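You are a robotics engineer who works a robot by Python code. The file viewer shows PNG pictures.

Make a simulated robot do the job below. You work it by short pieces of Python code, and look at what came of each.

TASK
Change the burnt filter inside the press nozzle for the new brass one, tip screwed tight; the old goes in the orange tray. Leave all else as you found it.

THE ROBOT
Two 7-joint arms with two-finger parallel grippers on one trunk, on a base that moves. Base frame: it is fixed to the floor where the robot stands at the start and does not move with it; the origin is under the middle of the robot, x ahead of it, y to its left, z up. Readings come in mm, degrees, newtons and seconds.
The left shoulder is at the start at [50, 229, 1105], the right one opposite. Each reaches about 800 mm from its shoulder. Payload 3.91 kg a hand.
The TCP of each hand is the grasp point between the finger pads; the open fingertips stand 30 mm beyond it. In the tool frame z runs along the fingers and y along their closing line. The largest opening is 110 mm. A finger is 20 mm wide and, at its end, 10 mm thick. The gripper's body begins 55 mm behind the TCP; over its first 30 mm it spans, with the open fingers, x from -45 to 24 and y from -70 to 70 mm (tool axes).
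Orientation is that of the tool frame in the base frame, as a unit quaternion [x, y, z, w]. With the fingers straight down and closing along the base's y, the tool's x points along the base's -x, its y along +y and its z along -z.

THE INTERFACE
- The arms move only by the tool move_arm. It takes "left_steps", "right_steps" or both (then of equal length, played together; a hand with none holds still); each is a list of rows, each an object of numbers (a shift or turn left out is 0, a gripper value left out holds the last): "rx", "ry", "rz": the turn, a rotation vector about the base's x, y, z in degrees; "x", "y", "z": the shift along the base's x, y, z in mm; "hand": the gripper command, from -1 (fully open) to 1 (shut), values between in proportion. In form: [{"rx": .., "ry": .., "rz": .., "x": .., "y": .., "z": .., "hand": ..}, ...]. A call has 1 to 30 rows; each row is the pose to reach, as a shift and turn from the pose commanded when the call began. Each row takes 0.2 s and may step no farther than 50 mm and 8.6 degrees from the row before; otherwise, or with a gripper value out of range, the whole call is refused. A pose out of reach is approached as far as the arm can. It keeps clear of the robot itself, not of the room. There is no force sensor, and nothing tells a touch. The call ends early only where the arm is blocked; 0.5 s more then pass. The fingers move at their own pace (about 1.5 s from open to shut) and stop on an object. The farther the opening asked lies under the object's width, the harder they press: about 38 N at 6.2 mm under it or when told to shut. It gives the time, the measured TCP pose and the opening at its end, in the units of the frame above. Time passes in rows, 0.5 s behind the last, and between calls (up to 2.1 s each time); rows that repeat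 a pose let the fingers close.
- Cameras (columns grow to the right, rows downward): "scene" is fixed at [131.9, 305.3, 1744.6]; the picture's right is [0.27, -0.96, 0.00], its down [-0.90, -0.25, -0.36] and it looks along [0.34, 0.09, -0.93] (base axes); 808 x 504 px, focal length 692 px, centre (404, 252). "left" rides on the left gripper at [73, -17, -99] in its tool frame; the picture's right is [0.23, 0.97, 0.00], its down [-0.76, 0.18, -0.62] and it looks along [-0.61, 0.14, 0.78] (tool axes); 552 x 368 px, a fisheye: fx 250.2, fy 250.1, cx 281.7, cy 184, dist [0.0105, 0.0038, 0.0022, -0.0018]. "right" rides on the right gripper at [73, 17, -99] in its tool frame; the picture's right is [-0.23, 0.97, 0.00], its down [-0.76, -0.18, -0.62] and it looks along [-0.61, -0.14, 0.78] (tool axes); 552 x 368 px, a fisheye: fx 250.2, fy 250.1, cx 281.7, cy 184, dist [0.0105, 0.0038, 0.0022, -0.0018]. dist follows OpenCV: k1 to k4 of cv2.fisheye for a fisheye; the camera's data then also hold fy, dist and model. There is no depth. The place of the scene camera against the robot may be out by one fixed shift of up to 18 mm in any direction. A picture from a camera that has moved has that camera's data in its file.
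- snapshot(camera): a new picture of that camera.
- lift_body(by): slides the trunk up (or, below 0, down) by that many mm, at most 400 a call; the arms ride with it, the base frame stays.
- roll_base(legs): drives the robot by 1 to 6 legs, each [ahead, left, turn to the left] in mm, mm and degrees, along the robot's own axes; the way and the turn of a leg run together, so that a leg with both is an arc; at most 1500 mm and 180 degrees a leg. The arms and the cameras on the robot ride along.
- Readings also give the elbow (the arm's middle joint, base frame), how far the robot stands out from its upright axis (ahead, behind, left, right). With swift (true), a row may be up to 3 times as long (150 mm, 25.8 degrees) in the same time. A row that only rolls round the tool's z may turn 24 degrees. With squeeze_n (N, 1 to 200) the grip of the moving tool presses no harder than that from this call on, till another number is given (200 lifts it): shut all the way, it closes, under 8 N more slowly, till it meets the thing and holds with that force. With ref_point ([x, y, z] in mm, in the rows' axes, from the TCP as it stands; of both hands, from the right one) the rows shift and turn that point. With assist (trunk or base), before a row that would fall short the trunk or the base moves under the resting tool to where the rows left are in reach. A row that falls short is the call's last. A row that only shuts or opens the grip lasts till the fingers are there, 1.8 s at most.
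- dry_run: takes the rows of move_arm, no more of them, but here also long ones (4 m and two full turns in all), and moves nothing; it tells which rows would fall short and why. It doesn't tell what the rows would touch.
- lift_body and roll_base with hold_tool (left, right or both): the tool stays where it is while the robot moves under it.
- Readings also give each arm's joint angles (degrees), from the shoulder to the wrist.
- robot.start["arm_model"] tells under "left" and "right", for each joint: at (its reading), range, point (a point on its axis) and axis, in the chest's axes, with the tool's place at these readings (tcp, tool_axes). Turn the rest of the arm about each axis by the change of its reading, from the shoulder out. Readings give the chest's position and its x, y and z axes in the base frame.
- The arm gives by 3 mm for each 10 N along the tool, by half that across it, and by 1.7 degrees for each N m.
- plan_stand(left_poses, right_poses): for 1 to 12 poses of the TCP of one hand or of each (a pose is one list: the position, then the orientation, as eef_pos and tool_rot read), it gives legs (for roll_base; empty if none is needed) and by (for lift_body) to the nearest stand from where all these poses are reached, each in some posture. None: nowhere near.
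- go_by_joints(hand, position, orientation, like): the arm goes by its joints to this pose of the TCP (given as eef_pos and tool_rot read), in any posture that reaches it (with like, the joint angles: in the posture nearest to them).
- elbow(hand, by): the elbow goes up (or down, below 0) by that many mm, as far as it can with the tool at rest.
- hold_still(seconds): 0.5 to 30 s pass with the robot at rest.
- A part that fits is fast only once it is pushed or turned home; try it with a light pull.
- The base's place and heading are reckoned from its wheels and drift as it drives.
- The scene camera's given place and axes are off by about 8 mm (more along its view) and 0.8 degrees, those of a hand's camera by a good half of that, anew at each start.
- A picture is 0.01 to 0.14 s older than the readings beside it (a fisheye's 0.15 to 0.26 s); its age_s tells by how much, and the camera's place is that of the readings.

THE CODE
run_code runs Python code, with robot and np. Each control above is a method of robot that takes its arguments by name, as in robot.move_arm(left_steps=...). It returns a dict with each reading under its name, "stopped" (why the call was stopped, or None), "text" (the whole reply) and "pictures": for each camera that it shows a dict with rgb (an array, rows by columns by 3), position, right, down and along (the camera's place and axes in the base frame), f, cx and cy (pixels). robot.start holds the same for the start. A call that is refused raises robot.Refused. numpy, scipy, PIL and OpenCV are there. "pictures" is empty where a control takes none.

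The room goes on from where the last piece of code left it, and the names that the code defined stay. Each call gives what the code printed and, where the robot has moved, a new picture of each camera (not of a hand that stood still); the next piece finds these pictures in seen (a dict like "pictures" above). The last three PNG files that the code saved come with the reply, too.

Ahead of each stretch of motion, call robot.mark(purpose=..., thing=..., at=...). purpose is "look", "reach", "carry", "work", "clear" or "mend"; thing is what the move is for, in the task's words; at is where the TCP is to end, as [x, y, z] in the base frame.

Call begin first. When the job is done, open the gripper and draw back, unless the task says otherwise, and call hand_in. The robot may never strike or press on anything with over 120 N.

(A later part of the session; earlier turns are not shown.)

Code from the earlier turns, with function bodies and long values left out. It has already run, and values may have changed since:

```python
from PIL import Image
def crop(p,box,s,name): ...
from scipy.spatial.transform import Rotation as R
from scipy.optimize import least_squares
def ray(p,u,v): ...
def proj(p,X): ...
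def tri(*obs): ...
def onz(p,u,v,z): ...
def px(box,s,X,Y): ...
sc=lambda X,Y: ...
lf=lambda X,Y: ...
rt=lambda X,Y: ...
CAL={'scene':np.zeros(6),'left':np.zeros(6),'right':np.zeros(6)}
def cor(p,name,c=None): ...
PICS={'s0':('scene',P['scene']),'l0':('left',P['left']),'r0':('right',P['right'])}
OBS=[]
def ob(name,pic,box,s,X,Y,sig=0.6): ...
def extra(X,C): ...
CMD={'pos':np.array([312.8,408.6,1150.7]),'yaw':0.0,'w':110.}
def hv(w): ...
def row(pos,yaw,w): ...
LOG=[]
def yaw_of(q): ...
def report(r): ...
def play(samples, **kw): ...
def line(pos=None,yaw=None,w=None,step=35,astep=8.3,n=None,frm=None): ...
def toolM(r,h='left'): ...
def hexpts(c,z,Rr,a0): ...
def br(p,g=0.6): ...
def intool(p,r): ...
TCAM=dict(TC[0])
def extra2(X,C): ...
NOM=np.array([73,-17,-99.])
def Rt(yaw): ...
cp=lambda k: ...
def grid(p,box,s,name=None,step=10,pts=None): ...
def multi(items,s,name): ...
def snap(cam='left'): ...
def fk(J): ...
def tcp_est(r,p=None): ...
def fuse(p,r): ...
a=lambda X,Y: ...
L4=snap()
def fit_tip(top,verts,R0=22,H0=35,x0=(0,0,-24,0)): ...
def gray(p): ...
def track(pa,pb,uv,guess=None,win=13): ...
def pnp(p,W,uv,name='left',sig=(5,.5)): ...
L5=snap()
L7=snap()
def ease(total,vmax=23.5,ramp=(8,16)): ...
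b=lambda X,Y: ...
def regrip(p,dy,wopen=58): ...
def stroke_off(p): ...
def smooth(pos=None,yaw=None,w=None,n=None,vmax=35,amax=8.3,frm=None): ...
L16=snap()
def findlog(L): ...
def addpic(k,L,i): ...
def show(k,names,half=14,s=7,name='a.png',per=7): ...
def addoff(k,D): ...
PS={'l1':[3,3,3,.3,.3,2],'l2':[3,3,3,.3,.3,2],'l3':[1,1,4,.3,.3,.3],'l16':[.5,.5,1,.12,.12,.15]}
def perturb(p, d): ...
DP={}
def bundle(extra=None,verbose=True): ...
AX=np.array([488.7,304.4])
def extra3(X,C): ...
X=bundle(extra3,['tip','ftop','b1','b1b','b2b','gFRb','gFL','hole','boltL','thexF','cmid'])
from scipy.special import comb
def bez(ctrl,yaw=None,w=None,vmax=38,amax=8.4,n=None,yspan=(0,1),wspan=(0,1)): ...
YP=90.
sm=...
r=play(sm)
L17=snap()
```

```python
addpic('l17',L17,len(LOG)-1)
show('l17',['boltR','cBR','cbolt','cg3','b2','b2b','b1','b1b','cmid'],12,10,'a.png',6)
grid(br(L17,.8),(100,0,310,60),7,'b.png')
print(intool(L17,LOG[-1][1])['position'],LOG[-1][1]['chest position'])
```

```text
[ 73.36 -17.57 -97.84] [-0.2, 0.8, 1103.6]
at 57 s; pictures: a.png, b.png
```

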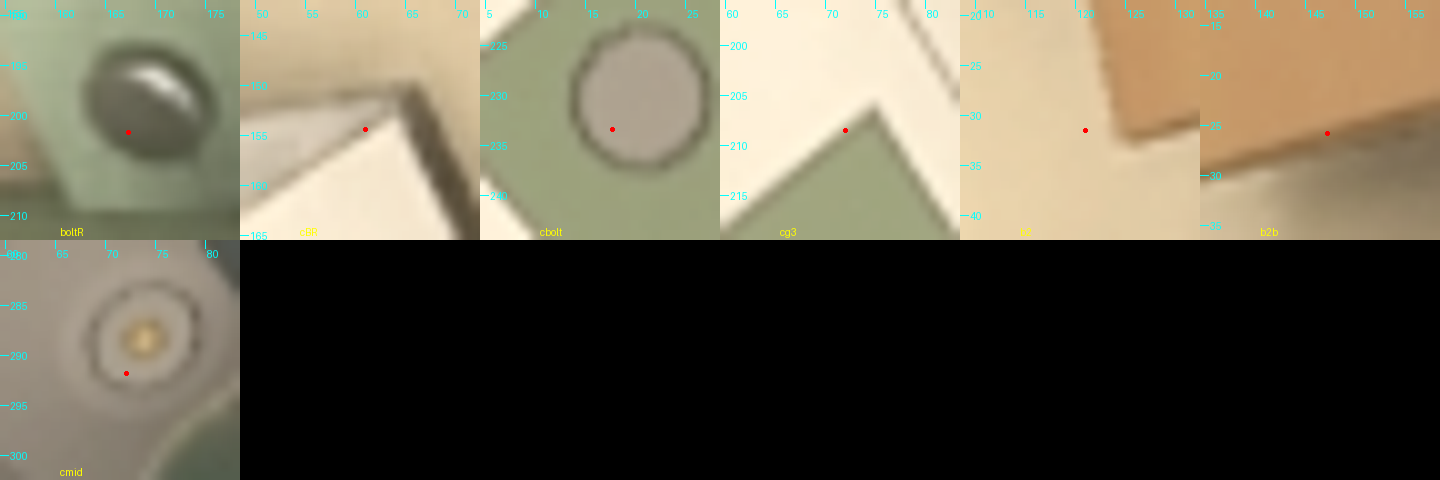

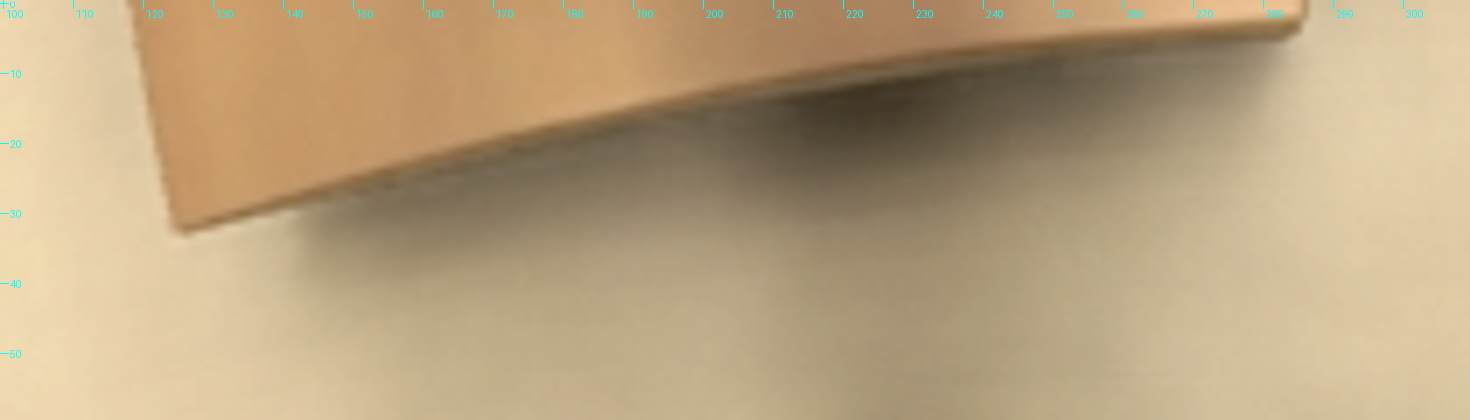

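```python
r=play([([435,190,883],YP,0)])
L18=snap();print(tcp_est(r,L18),r['chest position'])
pts=[(169,198),(65,151),(20,230),(75,206),(124,32),(74,288),(289,231)]
print((track(L17,L18,pts)-pts).T)
```

```text
t 57.1 stopped None | pos [435.0, 188.7, 883.6] cmd [435. 190. 883.] | yaw 89.9 cmd 90.0 tilt [-0.08  0.24] | w 39.5 | J [-57.4, 146.2, 41.2, 108.5, 110.0, -56.3, 146.9]
[435.4  189.4  883.82] [-0.2, 0.7, 1103.7]
[[-1.88 -3.1  -3.45 -2.75 -3.61 -2.39 -0.09]
 [ 0.42 -0.54  0.77  0.39 -3.73  1.34  0.01]]
at 57 s; pictures: scene
```

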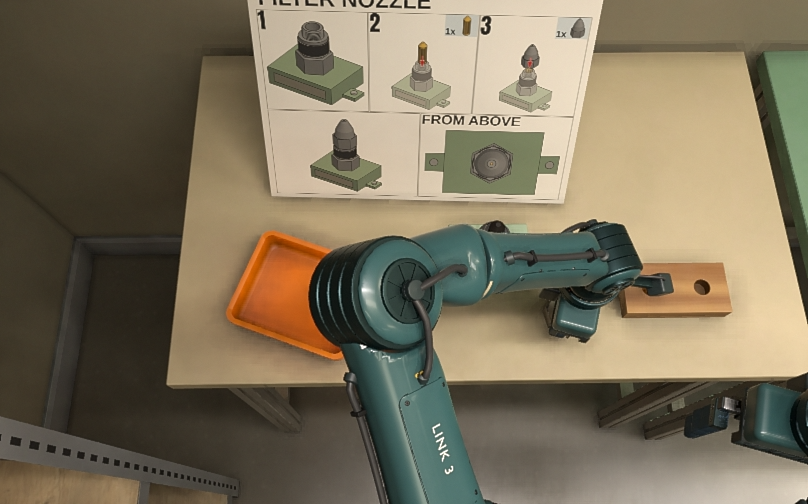

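```python
PARKCMD=dict(CMD);PARKREAD=tcp_est(r,L18)
robot.mark(purpose='clear',thing='nozzle tip',at=[435,190,935])
r=play([([435,190,883],YP,60)]+line([435,190,925],w=60,n=3,frm=(np.array([435,190,883.]),YP,60)))
L19=snap()
robot.mark(purpose='reach',thing='burnt filter',at=[488.7,304.4,982])
sm=bez([[435,190,1000],[445,215,1045],[480,285,1030],[488.7,304.4,1014]],YP,42,wspan=(.3,.9))+[([488.7,304.4,1012.5],YP,42)]
for s in sm: print(np.round(s[0]),round(s[2]),end=' | ')
r=play(sm)
L20=snap();R20=snap('right');print(tcp_est(r,L20))
grid(br(L20,.7),(230,60,350,190),8,'a.png')
grid(br(R20,.8),(440,140,540,240),10,'b.png')
```

```text
t 58.8 stopped None | pos [434.2, 190.4, 924.5] cmd [435. 190. 925.] | yaw 90.0 cmd 90.0 tilt [-0.08  0.24] | w 59.5 | J [-52.3, 144.7, 43.0, 109.3, 114.1, -61.2, 145.0]
[435. 190. 933.] 60 | [436. 192. 956.] 60 | [439. 200. 986.] 58 | [ 448.  220. 1014.] 54 | [ 463.  250. 1026.] 50 | [ 476.  279. 1025.] 46 | [ 486.  298. 1018.] 43 | [ 489.  304. 1014.] 42 | [ 489.  304. 1012.] 42 | t 60.8 stopped None | pos [489.0, 305.6, 1012.7] cmd [ 488.7  304.4 1012.5] | yaw 90.0 cmd 90.0 tilt [ 0.   -0.32] | w 42.5 | J [-46.3, 134.5, 43.2, 91.0, 119.6, -78.5, 120.1]
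[ 488.69  306.23 1011.88]
at 61 s; pictures: scene, left, a.png, b.png
```

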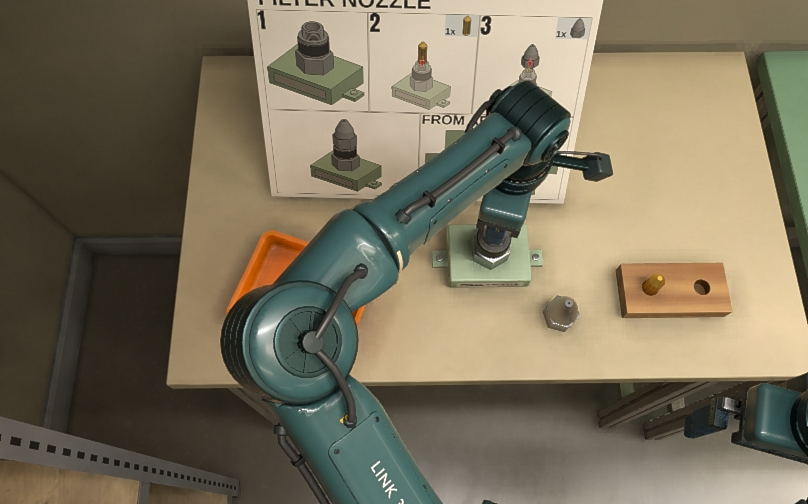

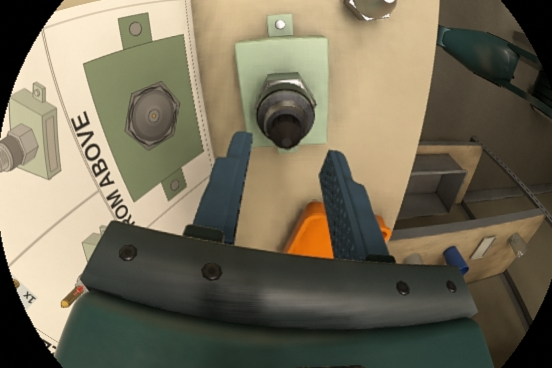

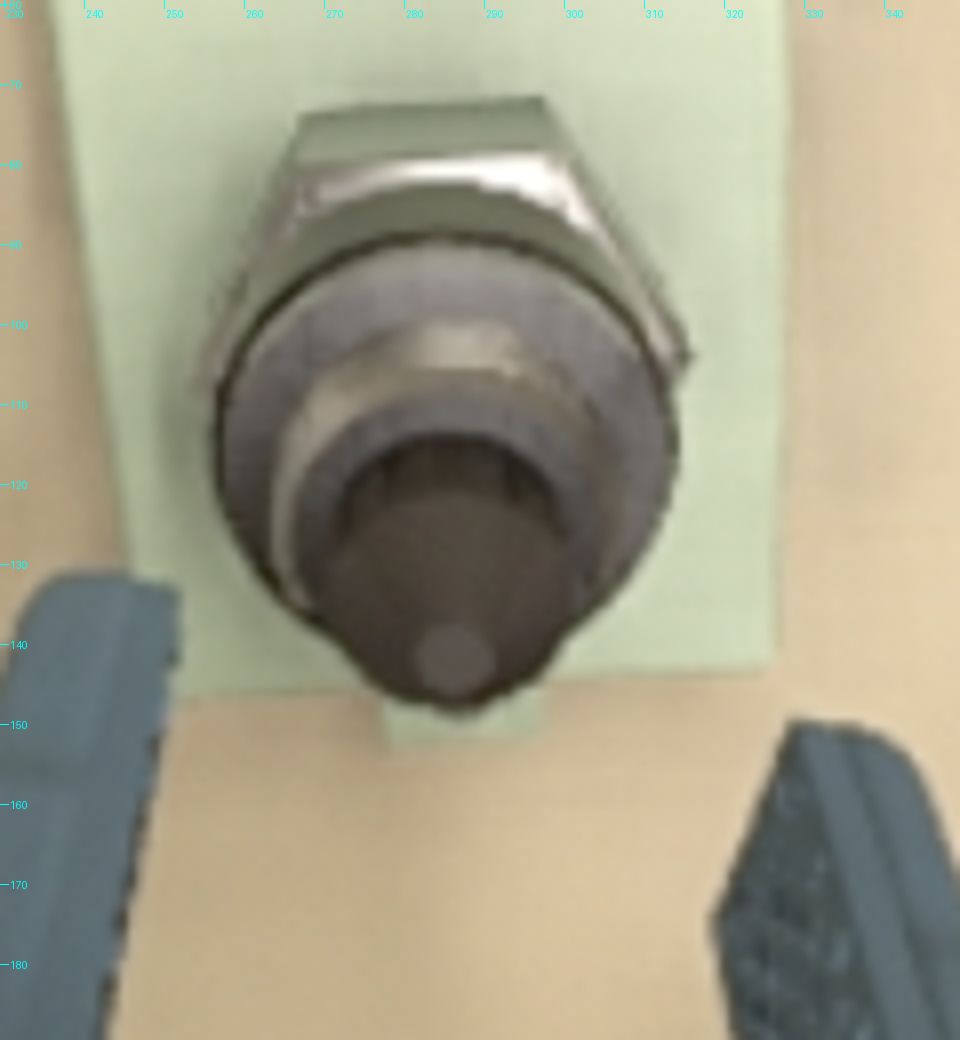

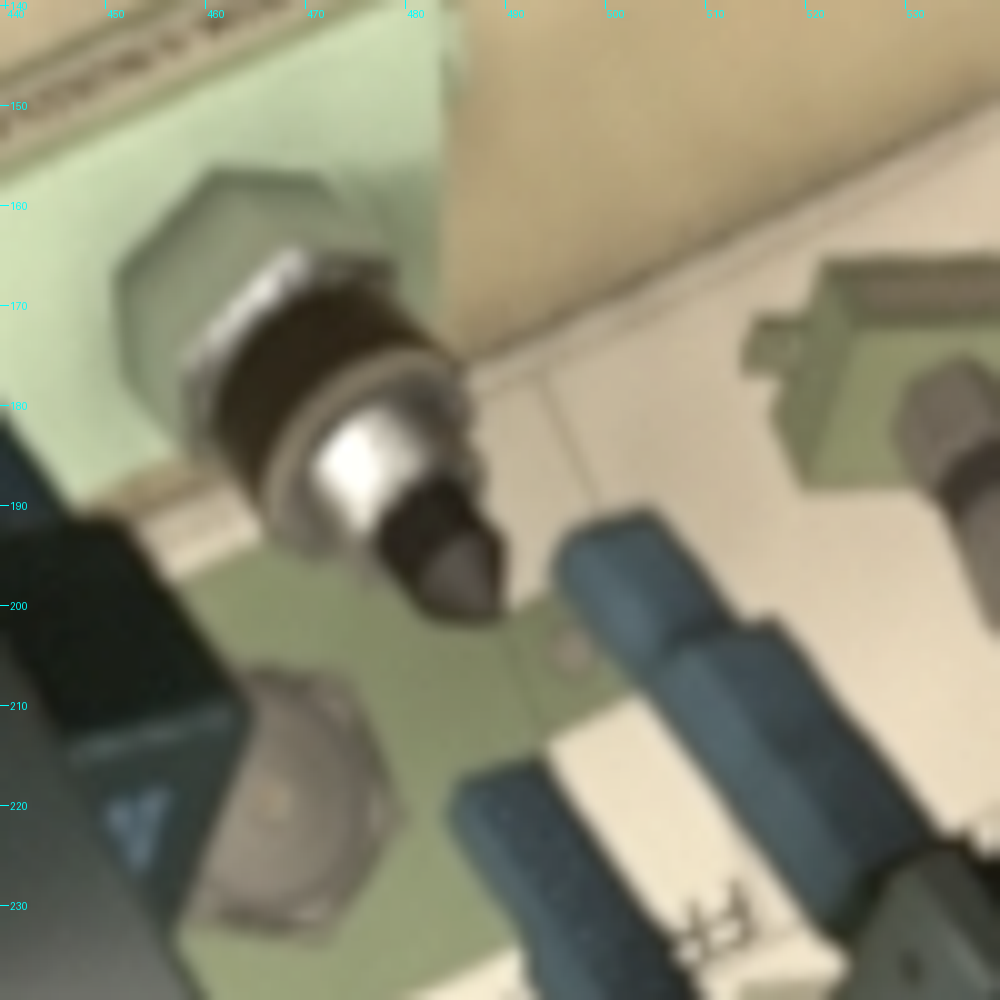

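```python
addpic('l20',L20,len(LOG)-1)
def cp(k):
    q=cor(PICS[k][1],PICS[k][0])
    return perturb(q,DP[k]) if k in DP else q
def circ(c,z,Rr,n=24): 
    t=np.linspace(0,2*np.pi,n,endpoint=False);return np.stack([c[0]+Rr*np.cos(t),c[1]+Rr*np.sin(t),np.full(n,z)],1)
show('l20',['boltR','gFR','gBR','gFL','gBL','cmid','cg1','cg2','cg3','cbolt','cx'],12,10,'c.png',6)
Q=cp('l20');Qr=cp('r0');Qr2=dict(Qr);Qr2['rgb']=R20['rgb']
print(tri((Q,*px((230,60),8,455,660)),(Qr,*px((440,140),10,480,605))))
pts=np.vstack([circ(AX,931.5,21.5),circ(AX,944,14.5),circ(AX,960,10),circ(AX,968,3,8)])
multi([(br(Q,.7),(245,70,325,160),proj(Q,pts)),(br(Qr2,.8),(450,160,505,215),proj(Qr,pts))],11,'a.png')
```

```text
(array([488.85, 305.41, 966.68]), [0.7, 0.7])
at 61 s; pictures: c.png, a.png
```

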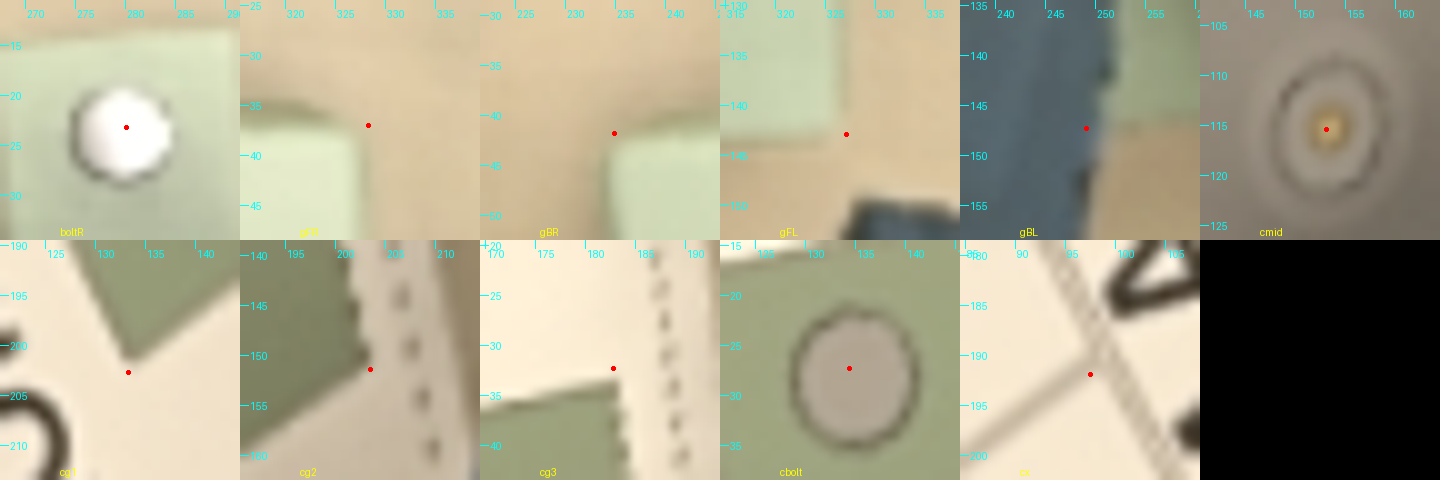

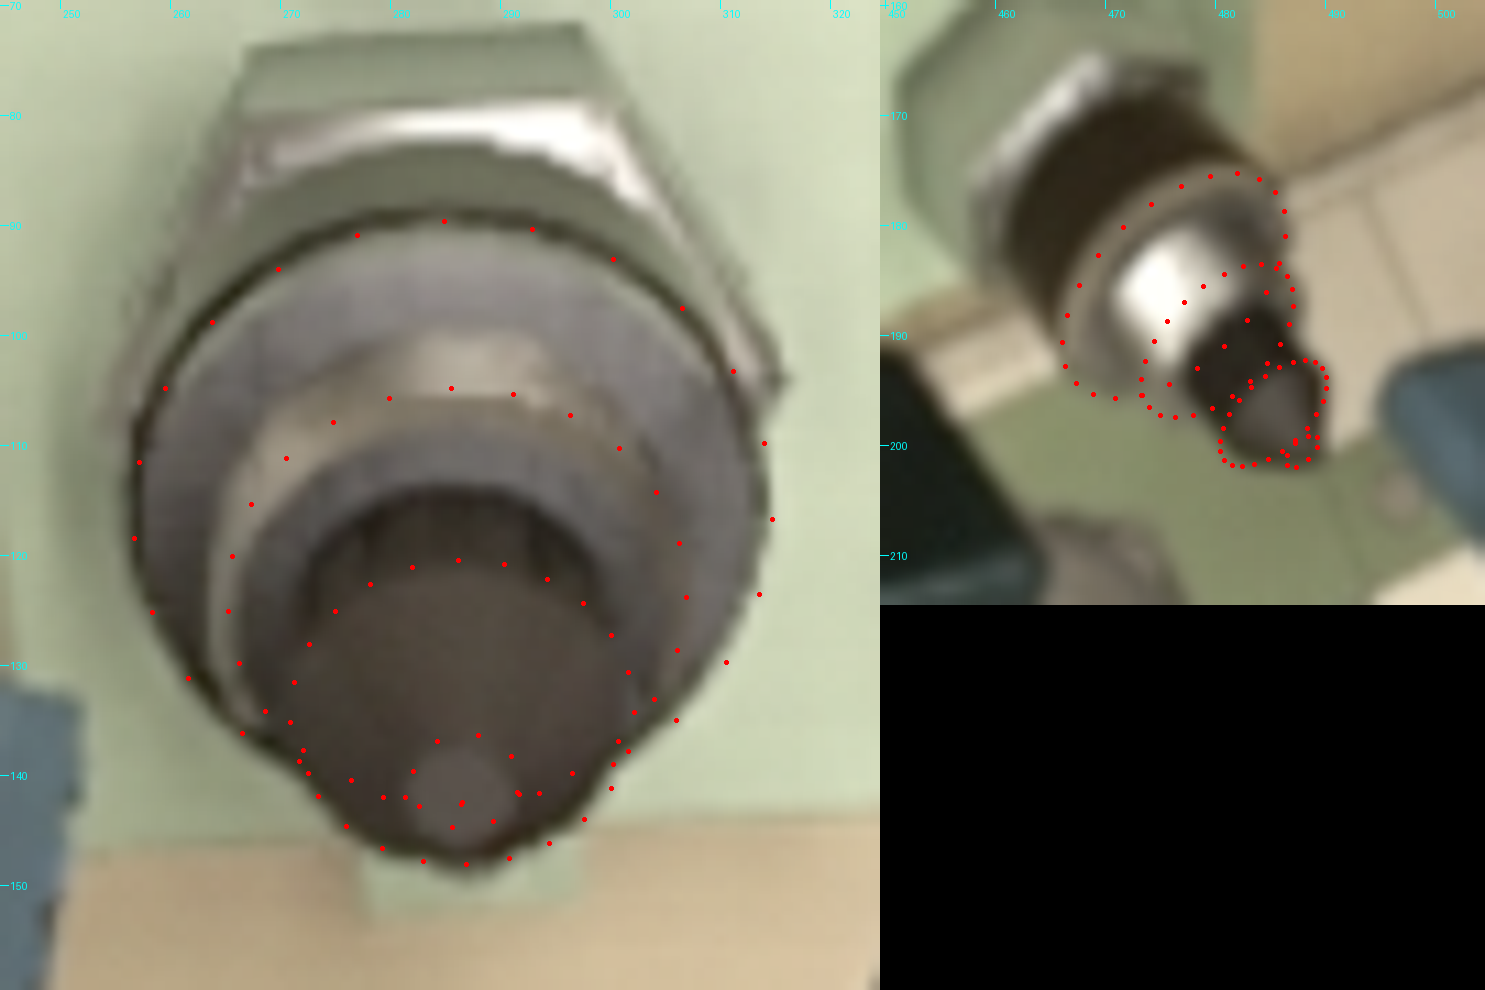

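```python
sm=smooth([488.7,304.2,979.2],w=34,n=4)+[([488.7,304.2,978.6],YP,34)]
r=play(sm)
L21=snap();R21=snap('right');print(tcp_est(r,L21))
Q=cor(TCAM,'left')
pts=np.vstack([circ([0,0],z,Rr) for z,Rr in((46.5,21.5),(18,9.7))]+[[0,0,9.5]])
multi([(br(L21,.7),(240,90,340,200),proj(Q,pts)),(br(R21,.8),(455,165,515,235))],9,'a.png')
```

```text
t 62.5 stopped None | pos [489.5, 304.0, 977.6] cmd [488.7 304.2 978.6] | yaw 90.0 cmd 90.0 tilt [ 0.   -0.32] | w 34.2 | J [-49.5, 134.1, 42.5, 92.7, 117.3, -74.5, 121.4]
[488.93 304.67 977.78]
at 63 s; pictures: scene, left, a.png
```

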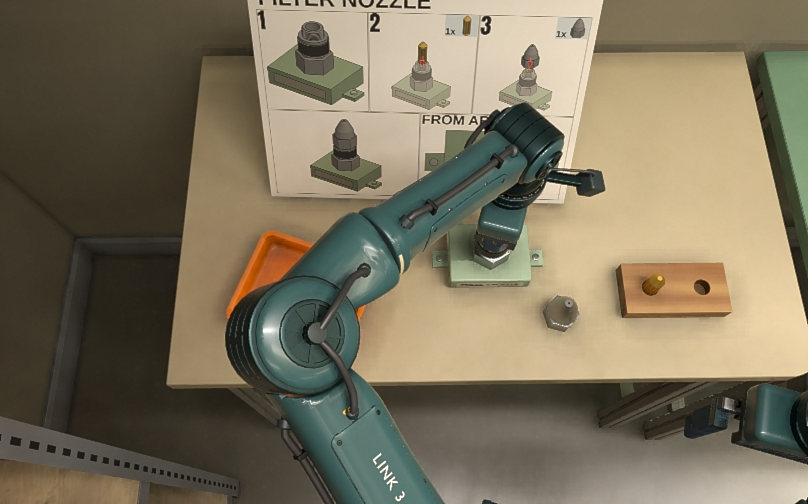

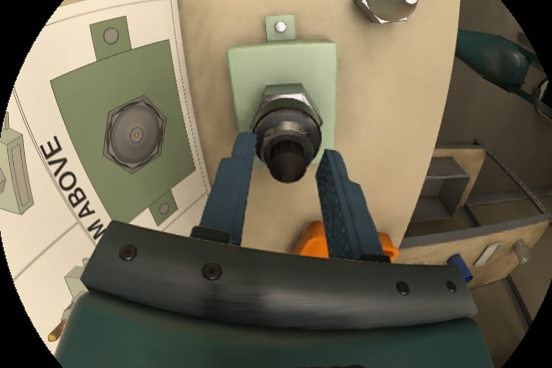

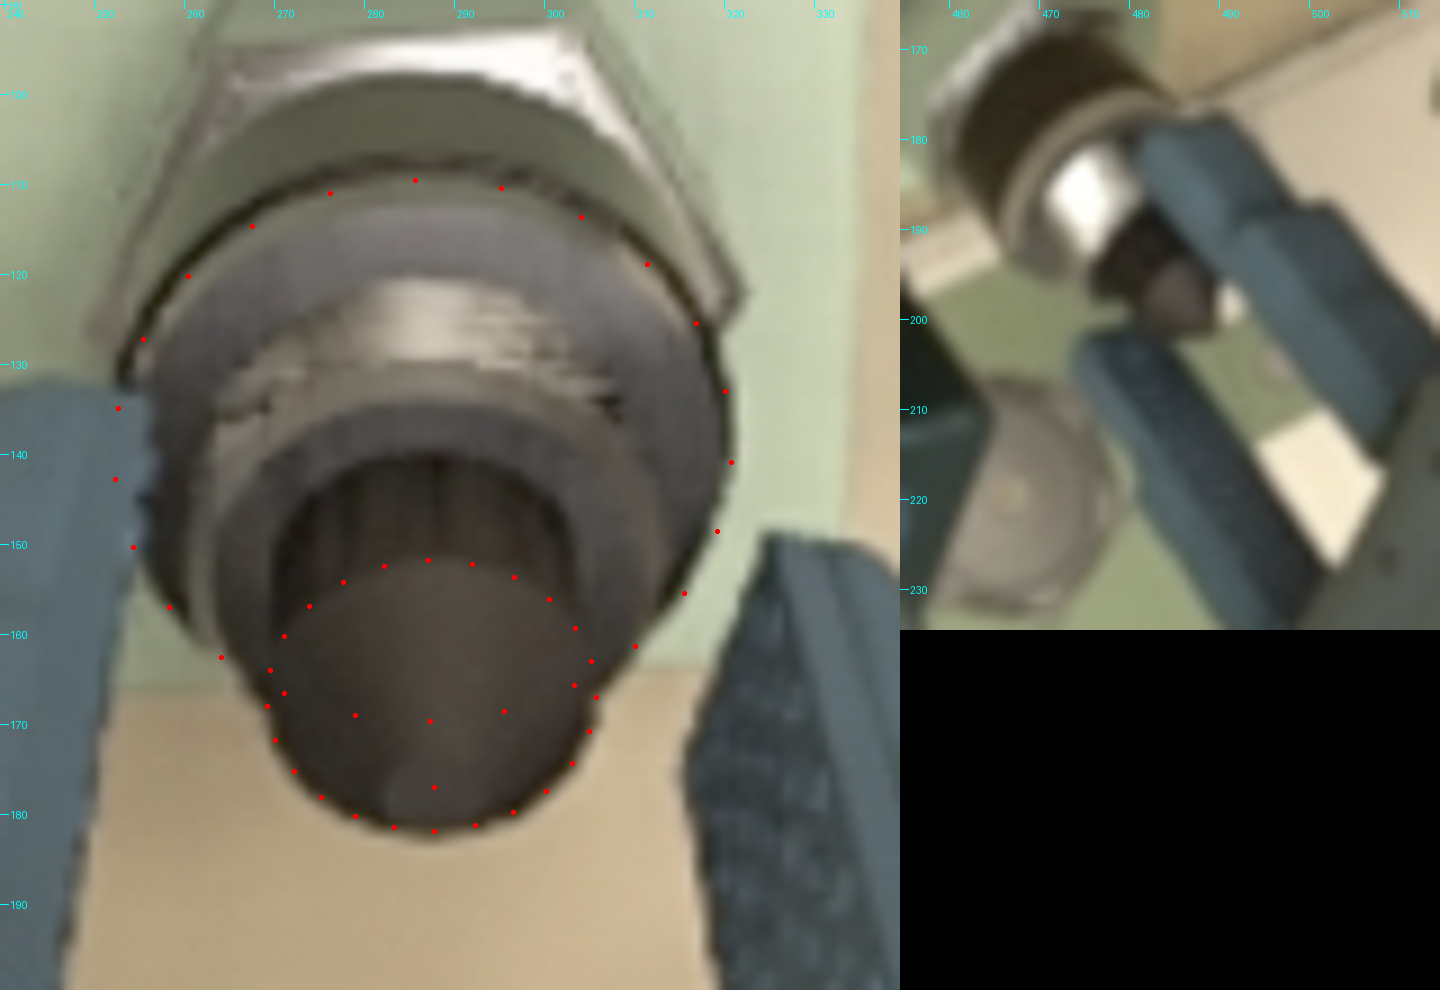

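```python
r=play([(CMD['pos'],YP,0)])
L22=snap();R22=snap('right');OLDGRIP=(dict(CMD),tcp_est(r,L22));print(OLDGRIP)
assert 15<r['left_width']<23
robot.mark(purpose='work',thing='burnt filter (pull out)',at=[488.7,304.2,1040])
r=play(smooth([488.7,303.8,1040],n=8))
L23=snap();R23=snap('right');print(tcp_est(r,L23))
multi([(br(L22,.6),(245,90,335,200)),(br(L23,.6),(245,70,335,200))],8,'a.png')
grid(br(R23,.8),(450,160,530,240),12,'b.png')
```

```text
t 63.1 stopped None | pos [489.5, 304.0, 977.6] cmd [488.7 304.2 978.6] | yaw 90.0 cmd 90.0 tilt [ 0.   -0.32] | w 29.8 | J [-49.5, 134.1, 42.6, 92.7, 117.3, -74.5, 121.4]
({'pos': array([488.7, 304.2, 978.6]), 'yaw': 90.0, 'w': 0}, array([489.  , 304.51, 977.94]))
Traceback (most recent call last):
  File "code40", line 4, in <module>
    assert 15<r['left_width']<23
           ^^^^^^^^^^^^^^^^^^^^^
AssertionError
at 63 s; pictures: scene, left
```

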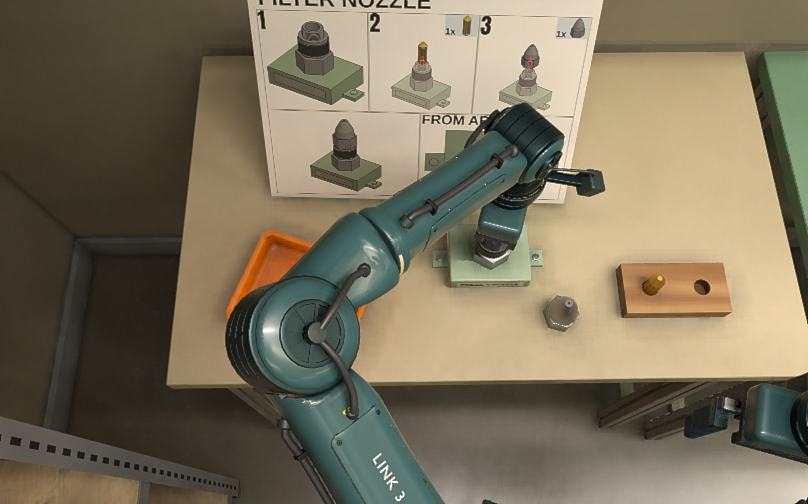

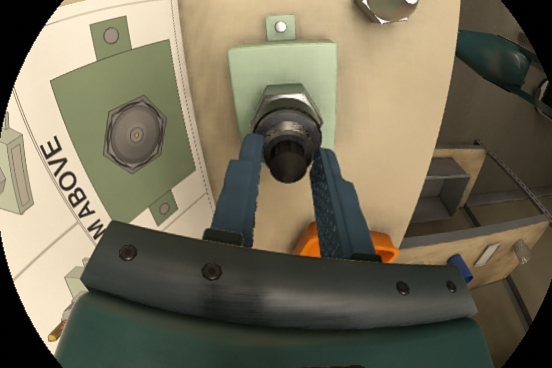

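```python
Q=cor(TCAM,'left')
for Rr in(15,13.5,10.3):
    print(Rr,[(z,round(proj(Q,circ([0,0],z,Rr,96))[:,1].min(),1)) for z in(26,28,30,32,34,36,44,46,48)])
print(robot.snapshot(camera='left')['text'])
multi([(br(L22,.6),(245,100,335,200)),(br(R22,.8),(455,165,515,225))],10,'a.png')
```

```text
15 [(26, np.float64(135.3)), (28, np.float64(133.6)), (30, np.float64(131.9)), (32, np.float64(130.3)), (34, np.float64(128.7)), (36, np.float64(127.2)), (44, np.float64(121.4)), (46, np.float64(120.0)), (48, np.float64(118.7))]
13.5 [(26, np.float64(137.8)), (28, np.float64(136.1)), (30, np.float64(134.4)), (32, np.float64(132.7)), (34, np.float64(131.1)), (36, np.float64(129.6)), (44, np.float64(123.7)), (46, np.float64(122.3)), (48, np.float64(120.9))]
10.3 [(26, np.float64(143.1)), (28, np.float64(141.3)), (30, np.float64(139.6)), (32, np.float64(137.9)), (34, np.float64(136.2)), (36, np.float64(134.6)), (44, np.float64(128.5)), (46, np.float64(127.1)), (48, np.float64(125.7))]
taken
at 63 s; pictures: a.png
```

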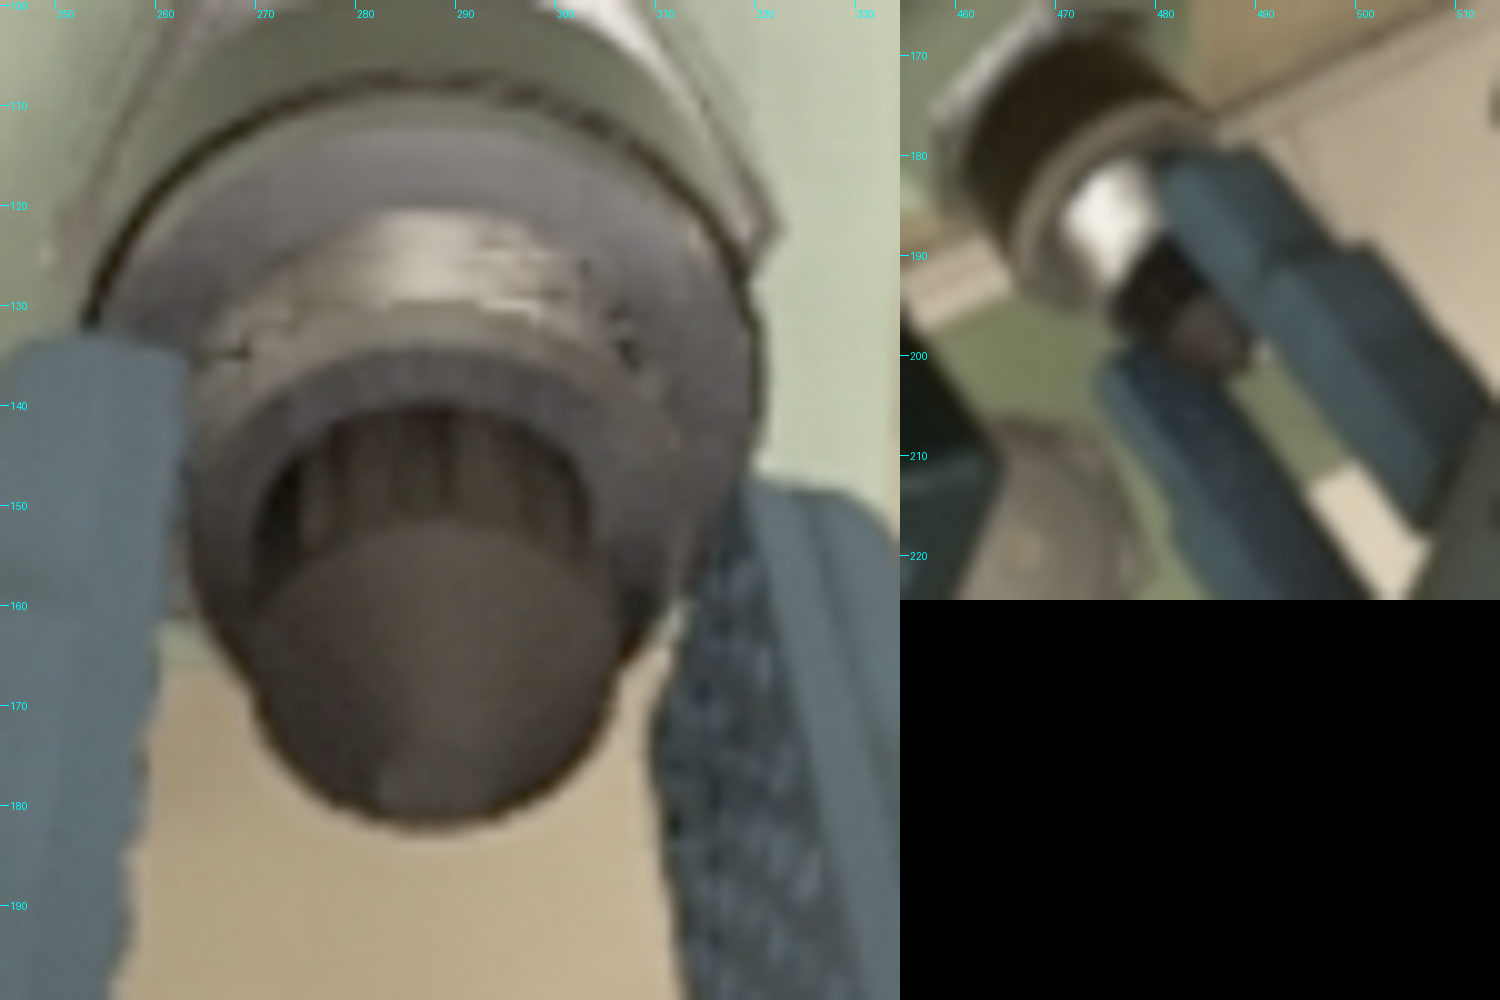

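```python
robot.mark(purpose='mend',thing='burnt filter',at=[488.7,304.2,980.6])
p=CMD['pos'].copy();pg=p+[0,0,2.8]
r=play([(p,YP,34),(pg,YP,34),(pg,YP,34-0.0),(pg,YP,0)][:2]+[(pg,YP,0)])
L22=snap();R22=snap('right');OLDGRIP=(dict(CMD),tcp_est(r,L22));print(OLDGRIP)
multi([(br(L22,.6),(245,100,335,200)),(br(R22,.8),(455,165,515,225))],10,'a.png')
```

```text
t 64.1 stopped None | pos [489.0, 303.3, 981.6] cmd [488.7 304.2 981.4] | yaw 90.0 cmd 90.0 tilt [-0.08 -0.24] | w 18.7 | J [-49.2, 134.1, 42.6, 92.5, 117.5, -75.0, 121.3]
({'pos': array([488.7, 304.2, 981.4]), 'yaw': 90.0, 'w': 0}, array([488.84, 304.31, 981.41]))
at 64 s; pictures: scene, left, a.png
```

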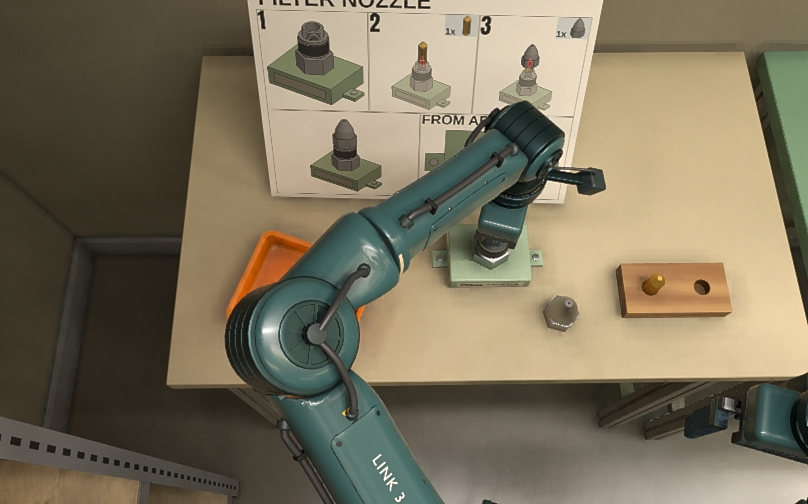

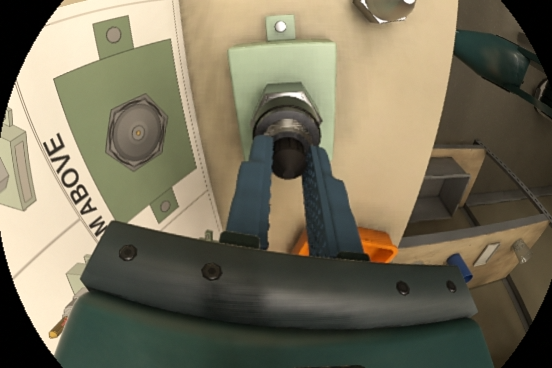

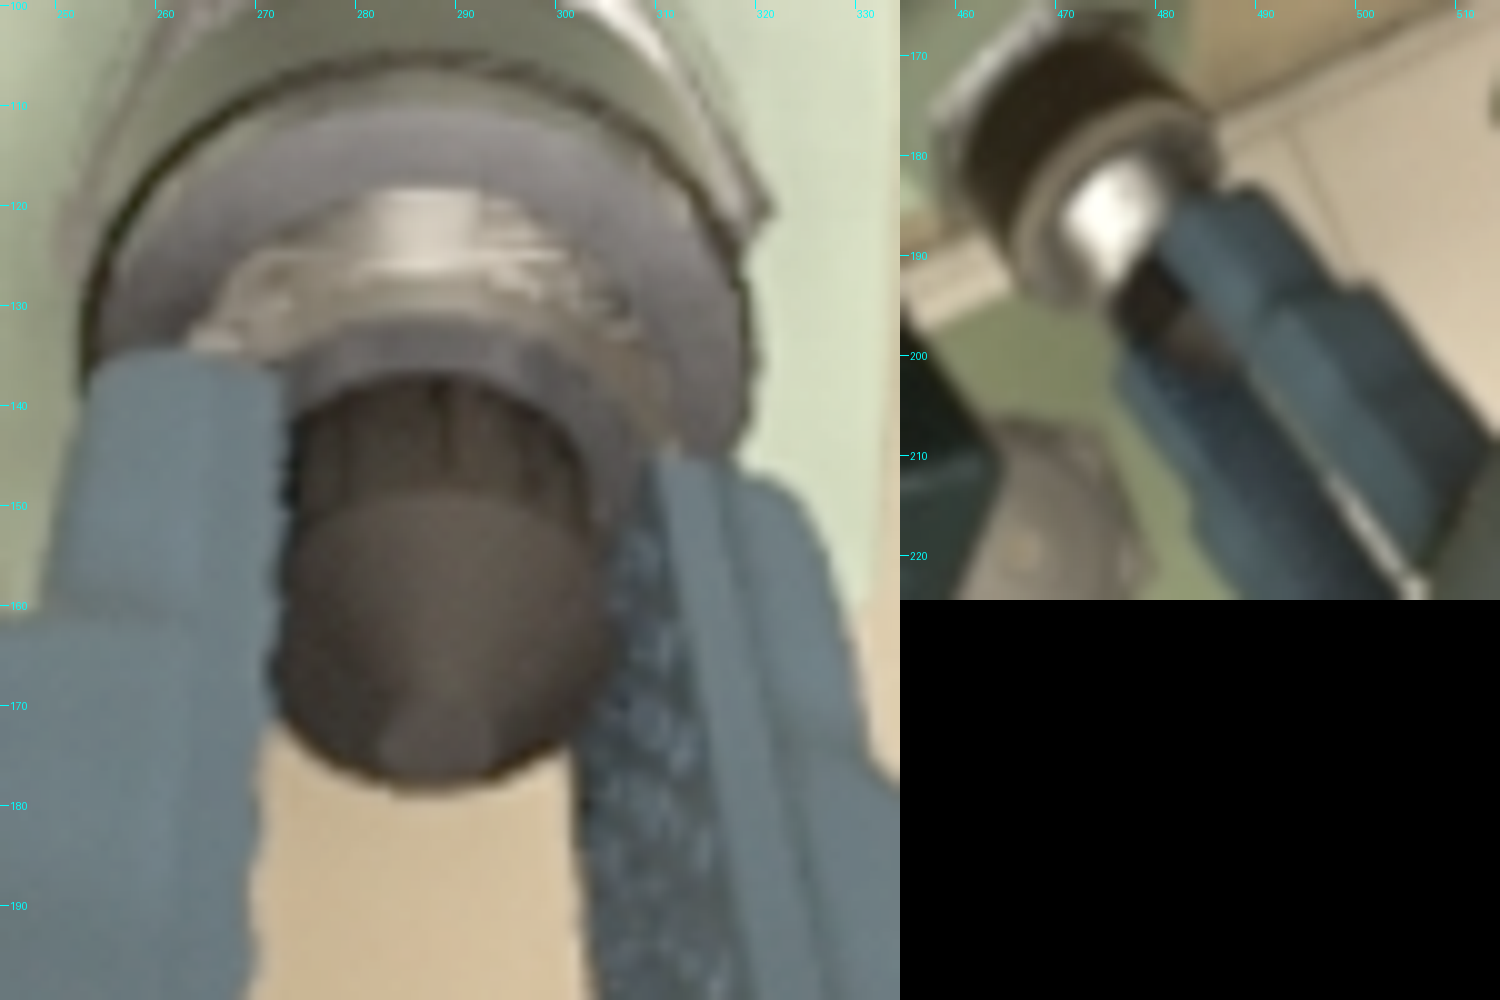

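```python
robot.mark(purpose='work',thing='burnt filter (pull out)',at=[488.7,304.2,1038])
r=play(smooth([488.7,303.9,1038],n=10))
L23=snap();R23=snap('right');print(tcp_est(r,L23))
multi([(br(L22,.6),(245,70,335,200)),(br(L23,.6),(245,70,335,200))],8,'a.png')
grid(br(R23,.8),(450,160,530,240),12,'b.png')
```

```text
t 66.4 stopped None | pos [490.3, 304.8, 1036.7] cmd [ 488.7  303.9 1038. ] | yaw 90.0 cmd 90.0 tilt [-0.08 -0.24] | w 18.7 | J [-44.2, 135.3, 44.3, 89.3, 121.3, -81.9, 119.5]
[ 489.49  304.99 1037.12]
at 66 s; pictures: scene, left, a.png, b.png
```

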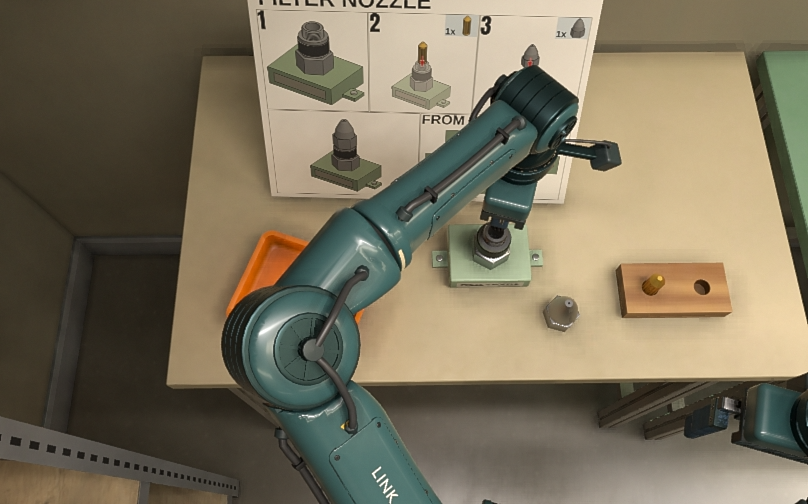

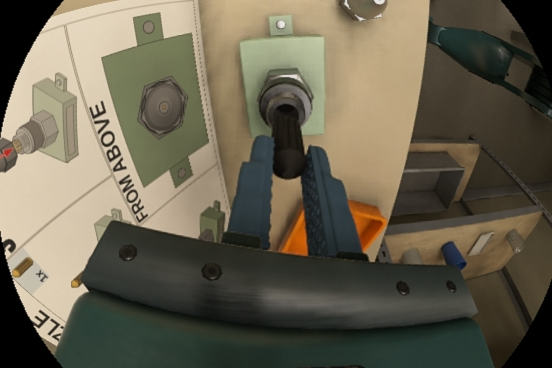

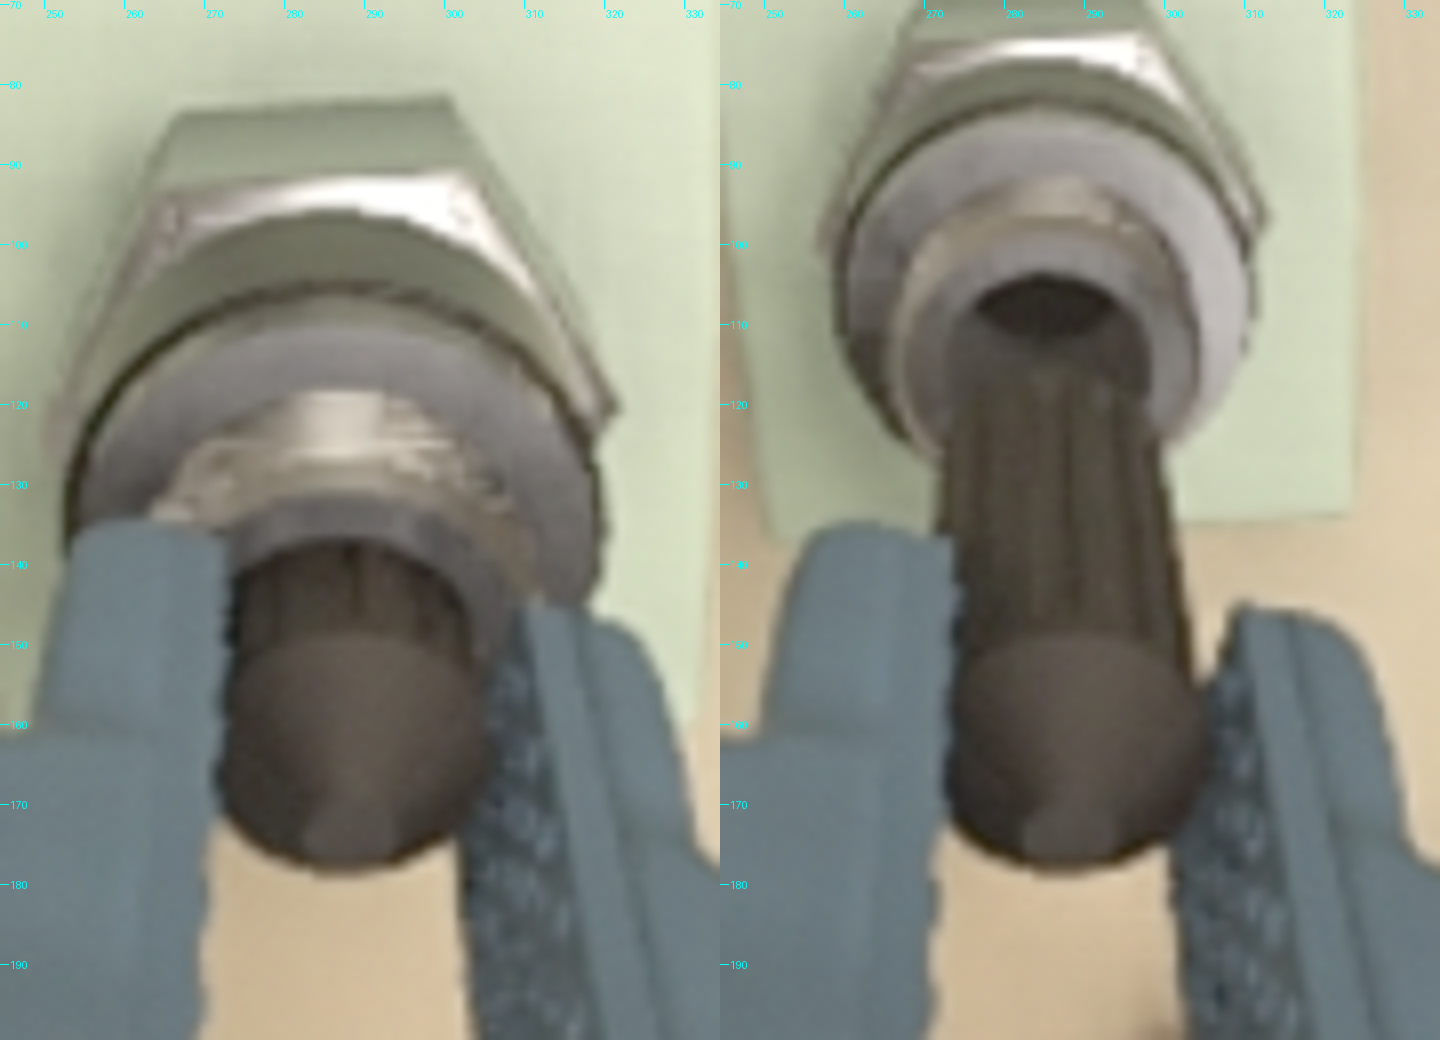

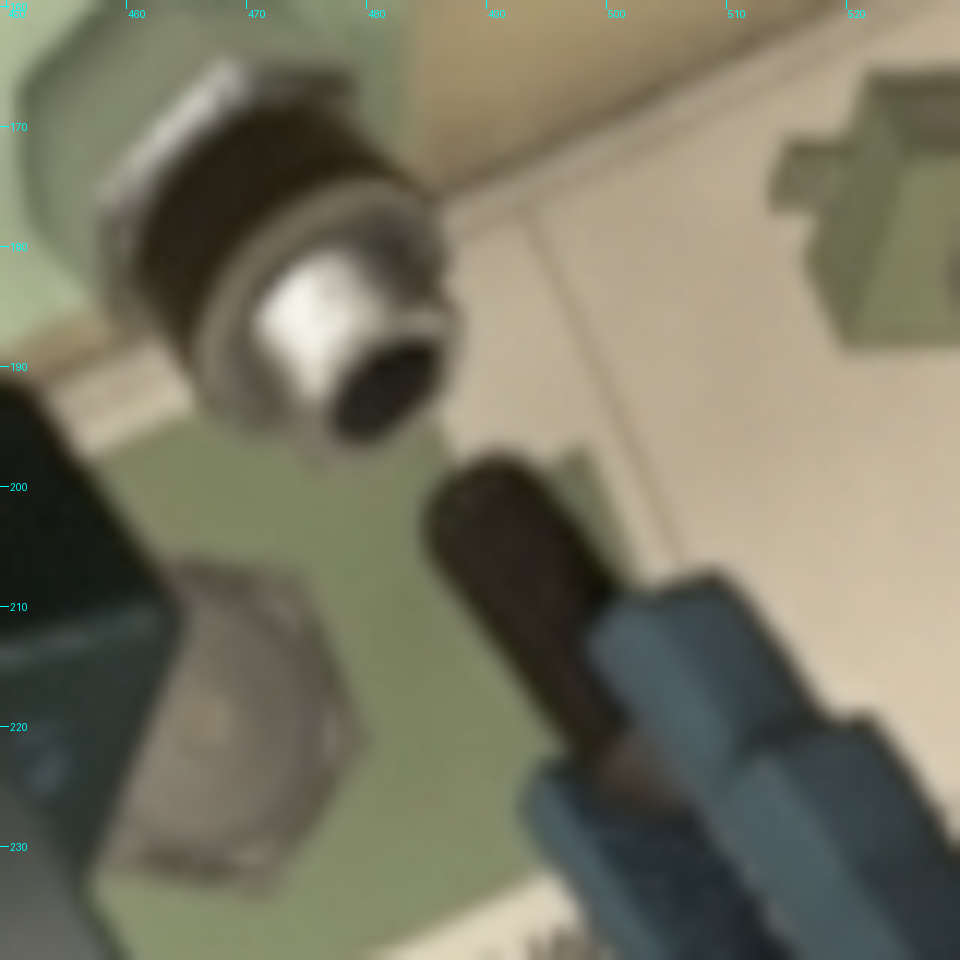

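```python
Q=cor(TCAM,'left')
print([(z,round(proj(Q,circ([0,0],z,9.5,96))[:,1].min(),1)) for z in(20,22,24,56,58,60,62,64,66)])
print([(z,proj(Q,[0,0,z])) for z in(10,12,14)])
Qr=cp('r0');Qr2=dict(Qr);Qr2['rgb']=R23['rgb']
pts=np.vstack([circ([489.3,304.8],z,9.5) for z in(976,1016)]+[circ(AX,947.6,10.3)])
multi([(br(Qr2,.8),(465,175,520,235),proj(Qr,pts))],14,'a.png')
Sc=cp('s0')
# tray corners (outer rim) in scene and start-left pictures
cs=[(tri((Sc,*a),(cp('l0'),*px((40,40),3.5,*b)))) for a,b in (((266,230),(1168,436)),((224,318),(1295,208)),((343,362),(968,68)))]
print(cs)
print([onz(cp('l0'),*px((40,40),3.5,*b),885) for b in((1168,436),(1295,208),(968,68),(868,345))])
grid(br(Q0:=cp('l0'),.9),(280,50,420,175),8,'b.png')
```

```text
[(20, np.float64(150.1)), (22, np.float64(148.1)), (24, np.float64(146.2)), (56, np.float64(121.6)), (58, np.float64(120.3)), (60, np.float64(119.1)), (62, np.float64(117.9)), (64, np.float64(116.7)), (66, np.float64(115.6))]
[(10, array([287.79, 176.43])), (12, array([287.71, 174.09])), (14, array([287.63, 171.81]))]
[(array([432.62, 601.92, 887.08]), [0.6, 0.6]), (array([301.9 , 613.27, 883.48]), [0.0, 0.0]), (array([284.2 , 444.3 , 912.86]), [0.9, 0.9])]
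[array([434.26, 602.87, 885.  ]), array([301.6, 612.3, 885. ]), array([288.45, 449.84, 885.  ]), array([421.83, 441.4 , 885.  ])]
at 66 s; pictures: a.png, b.png
```

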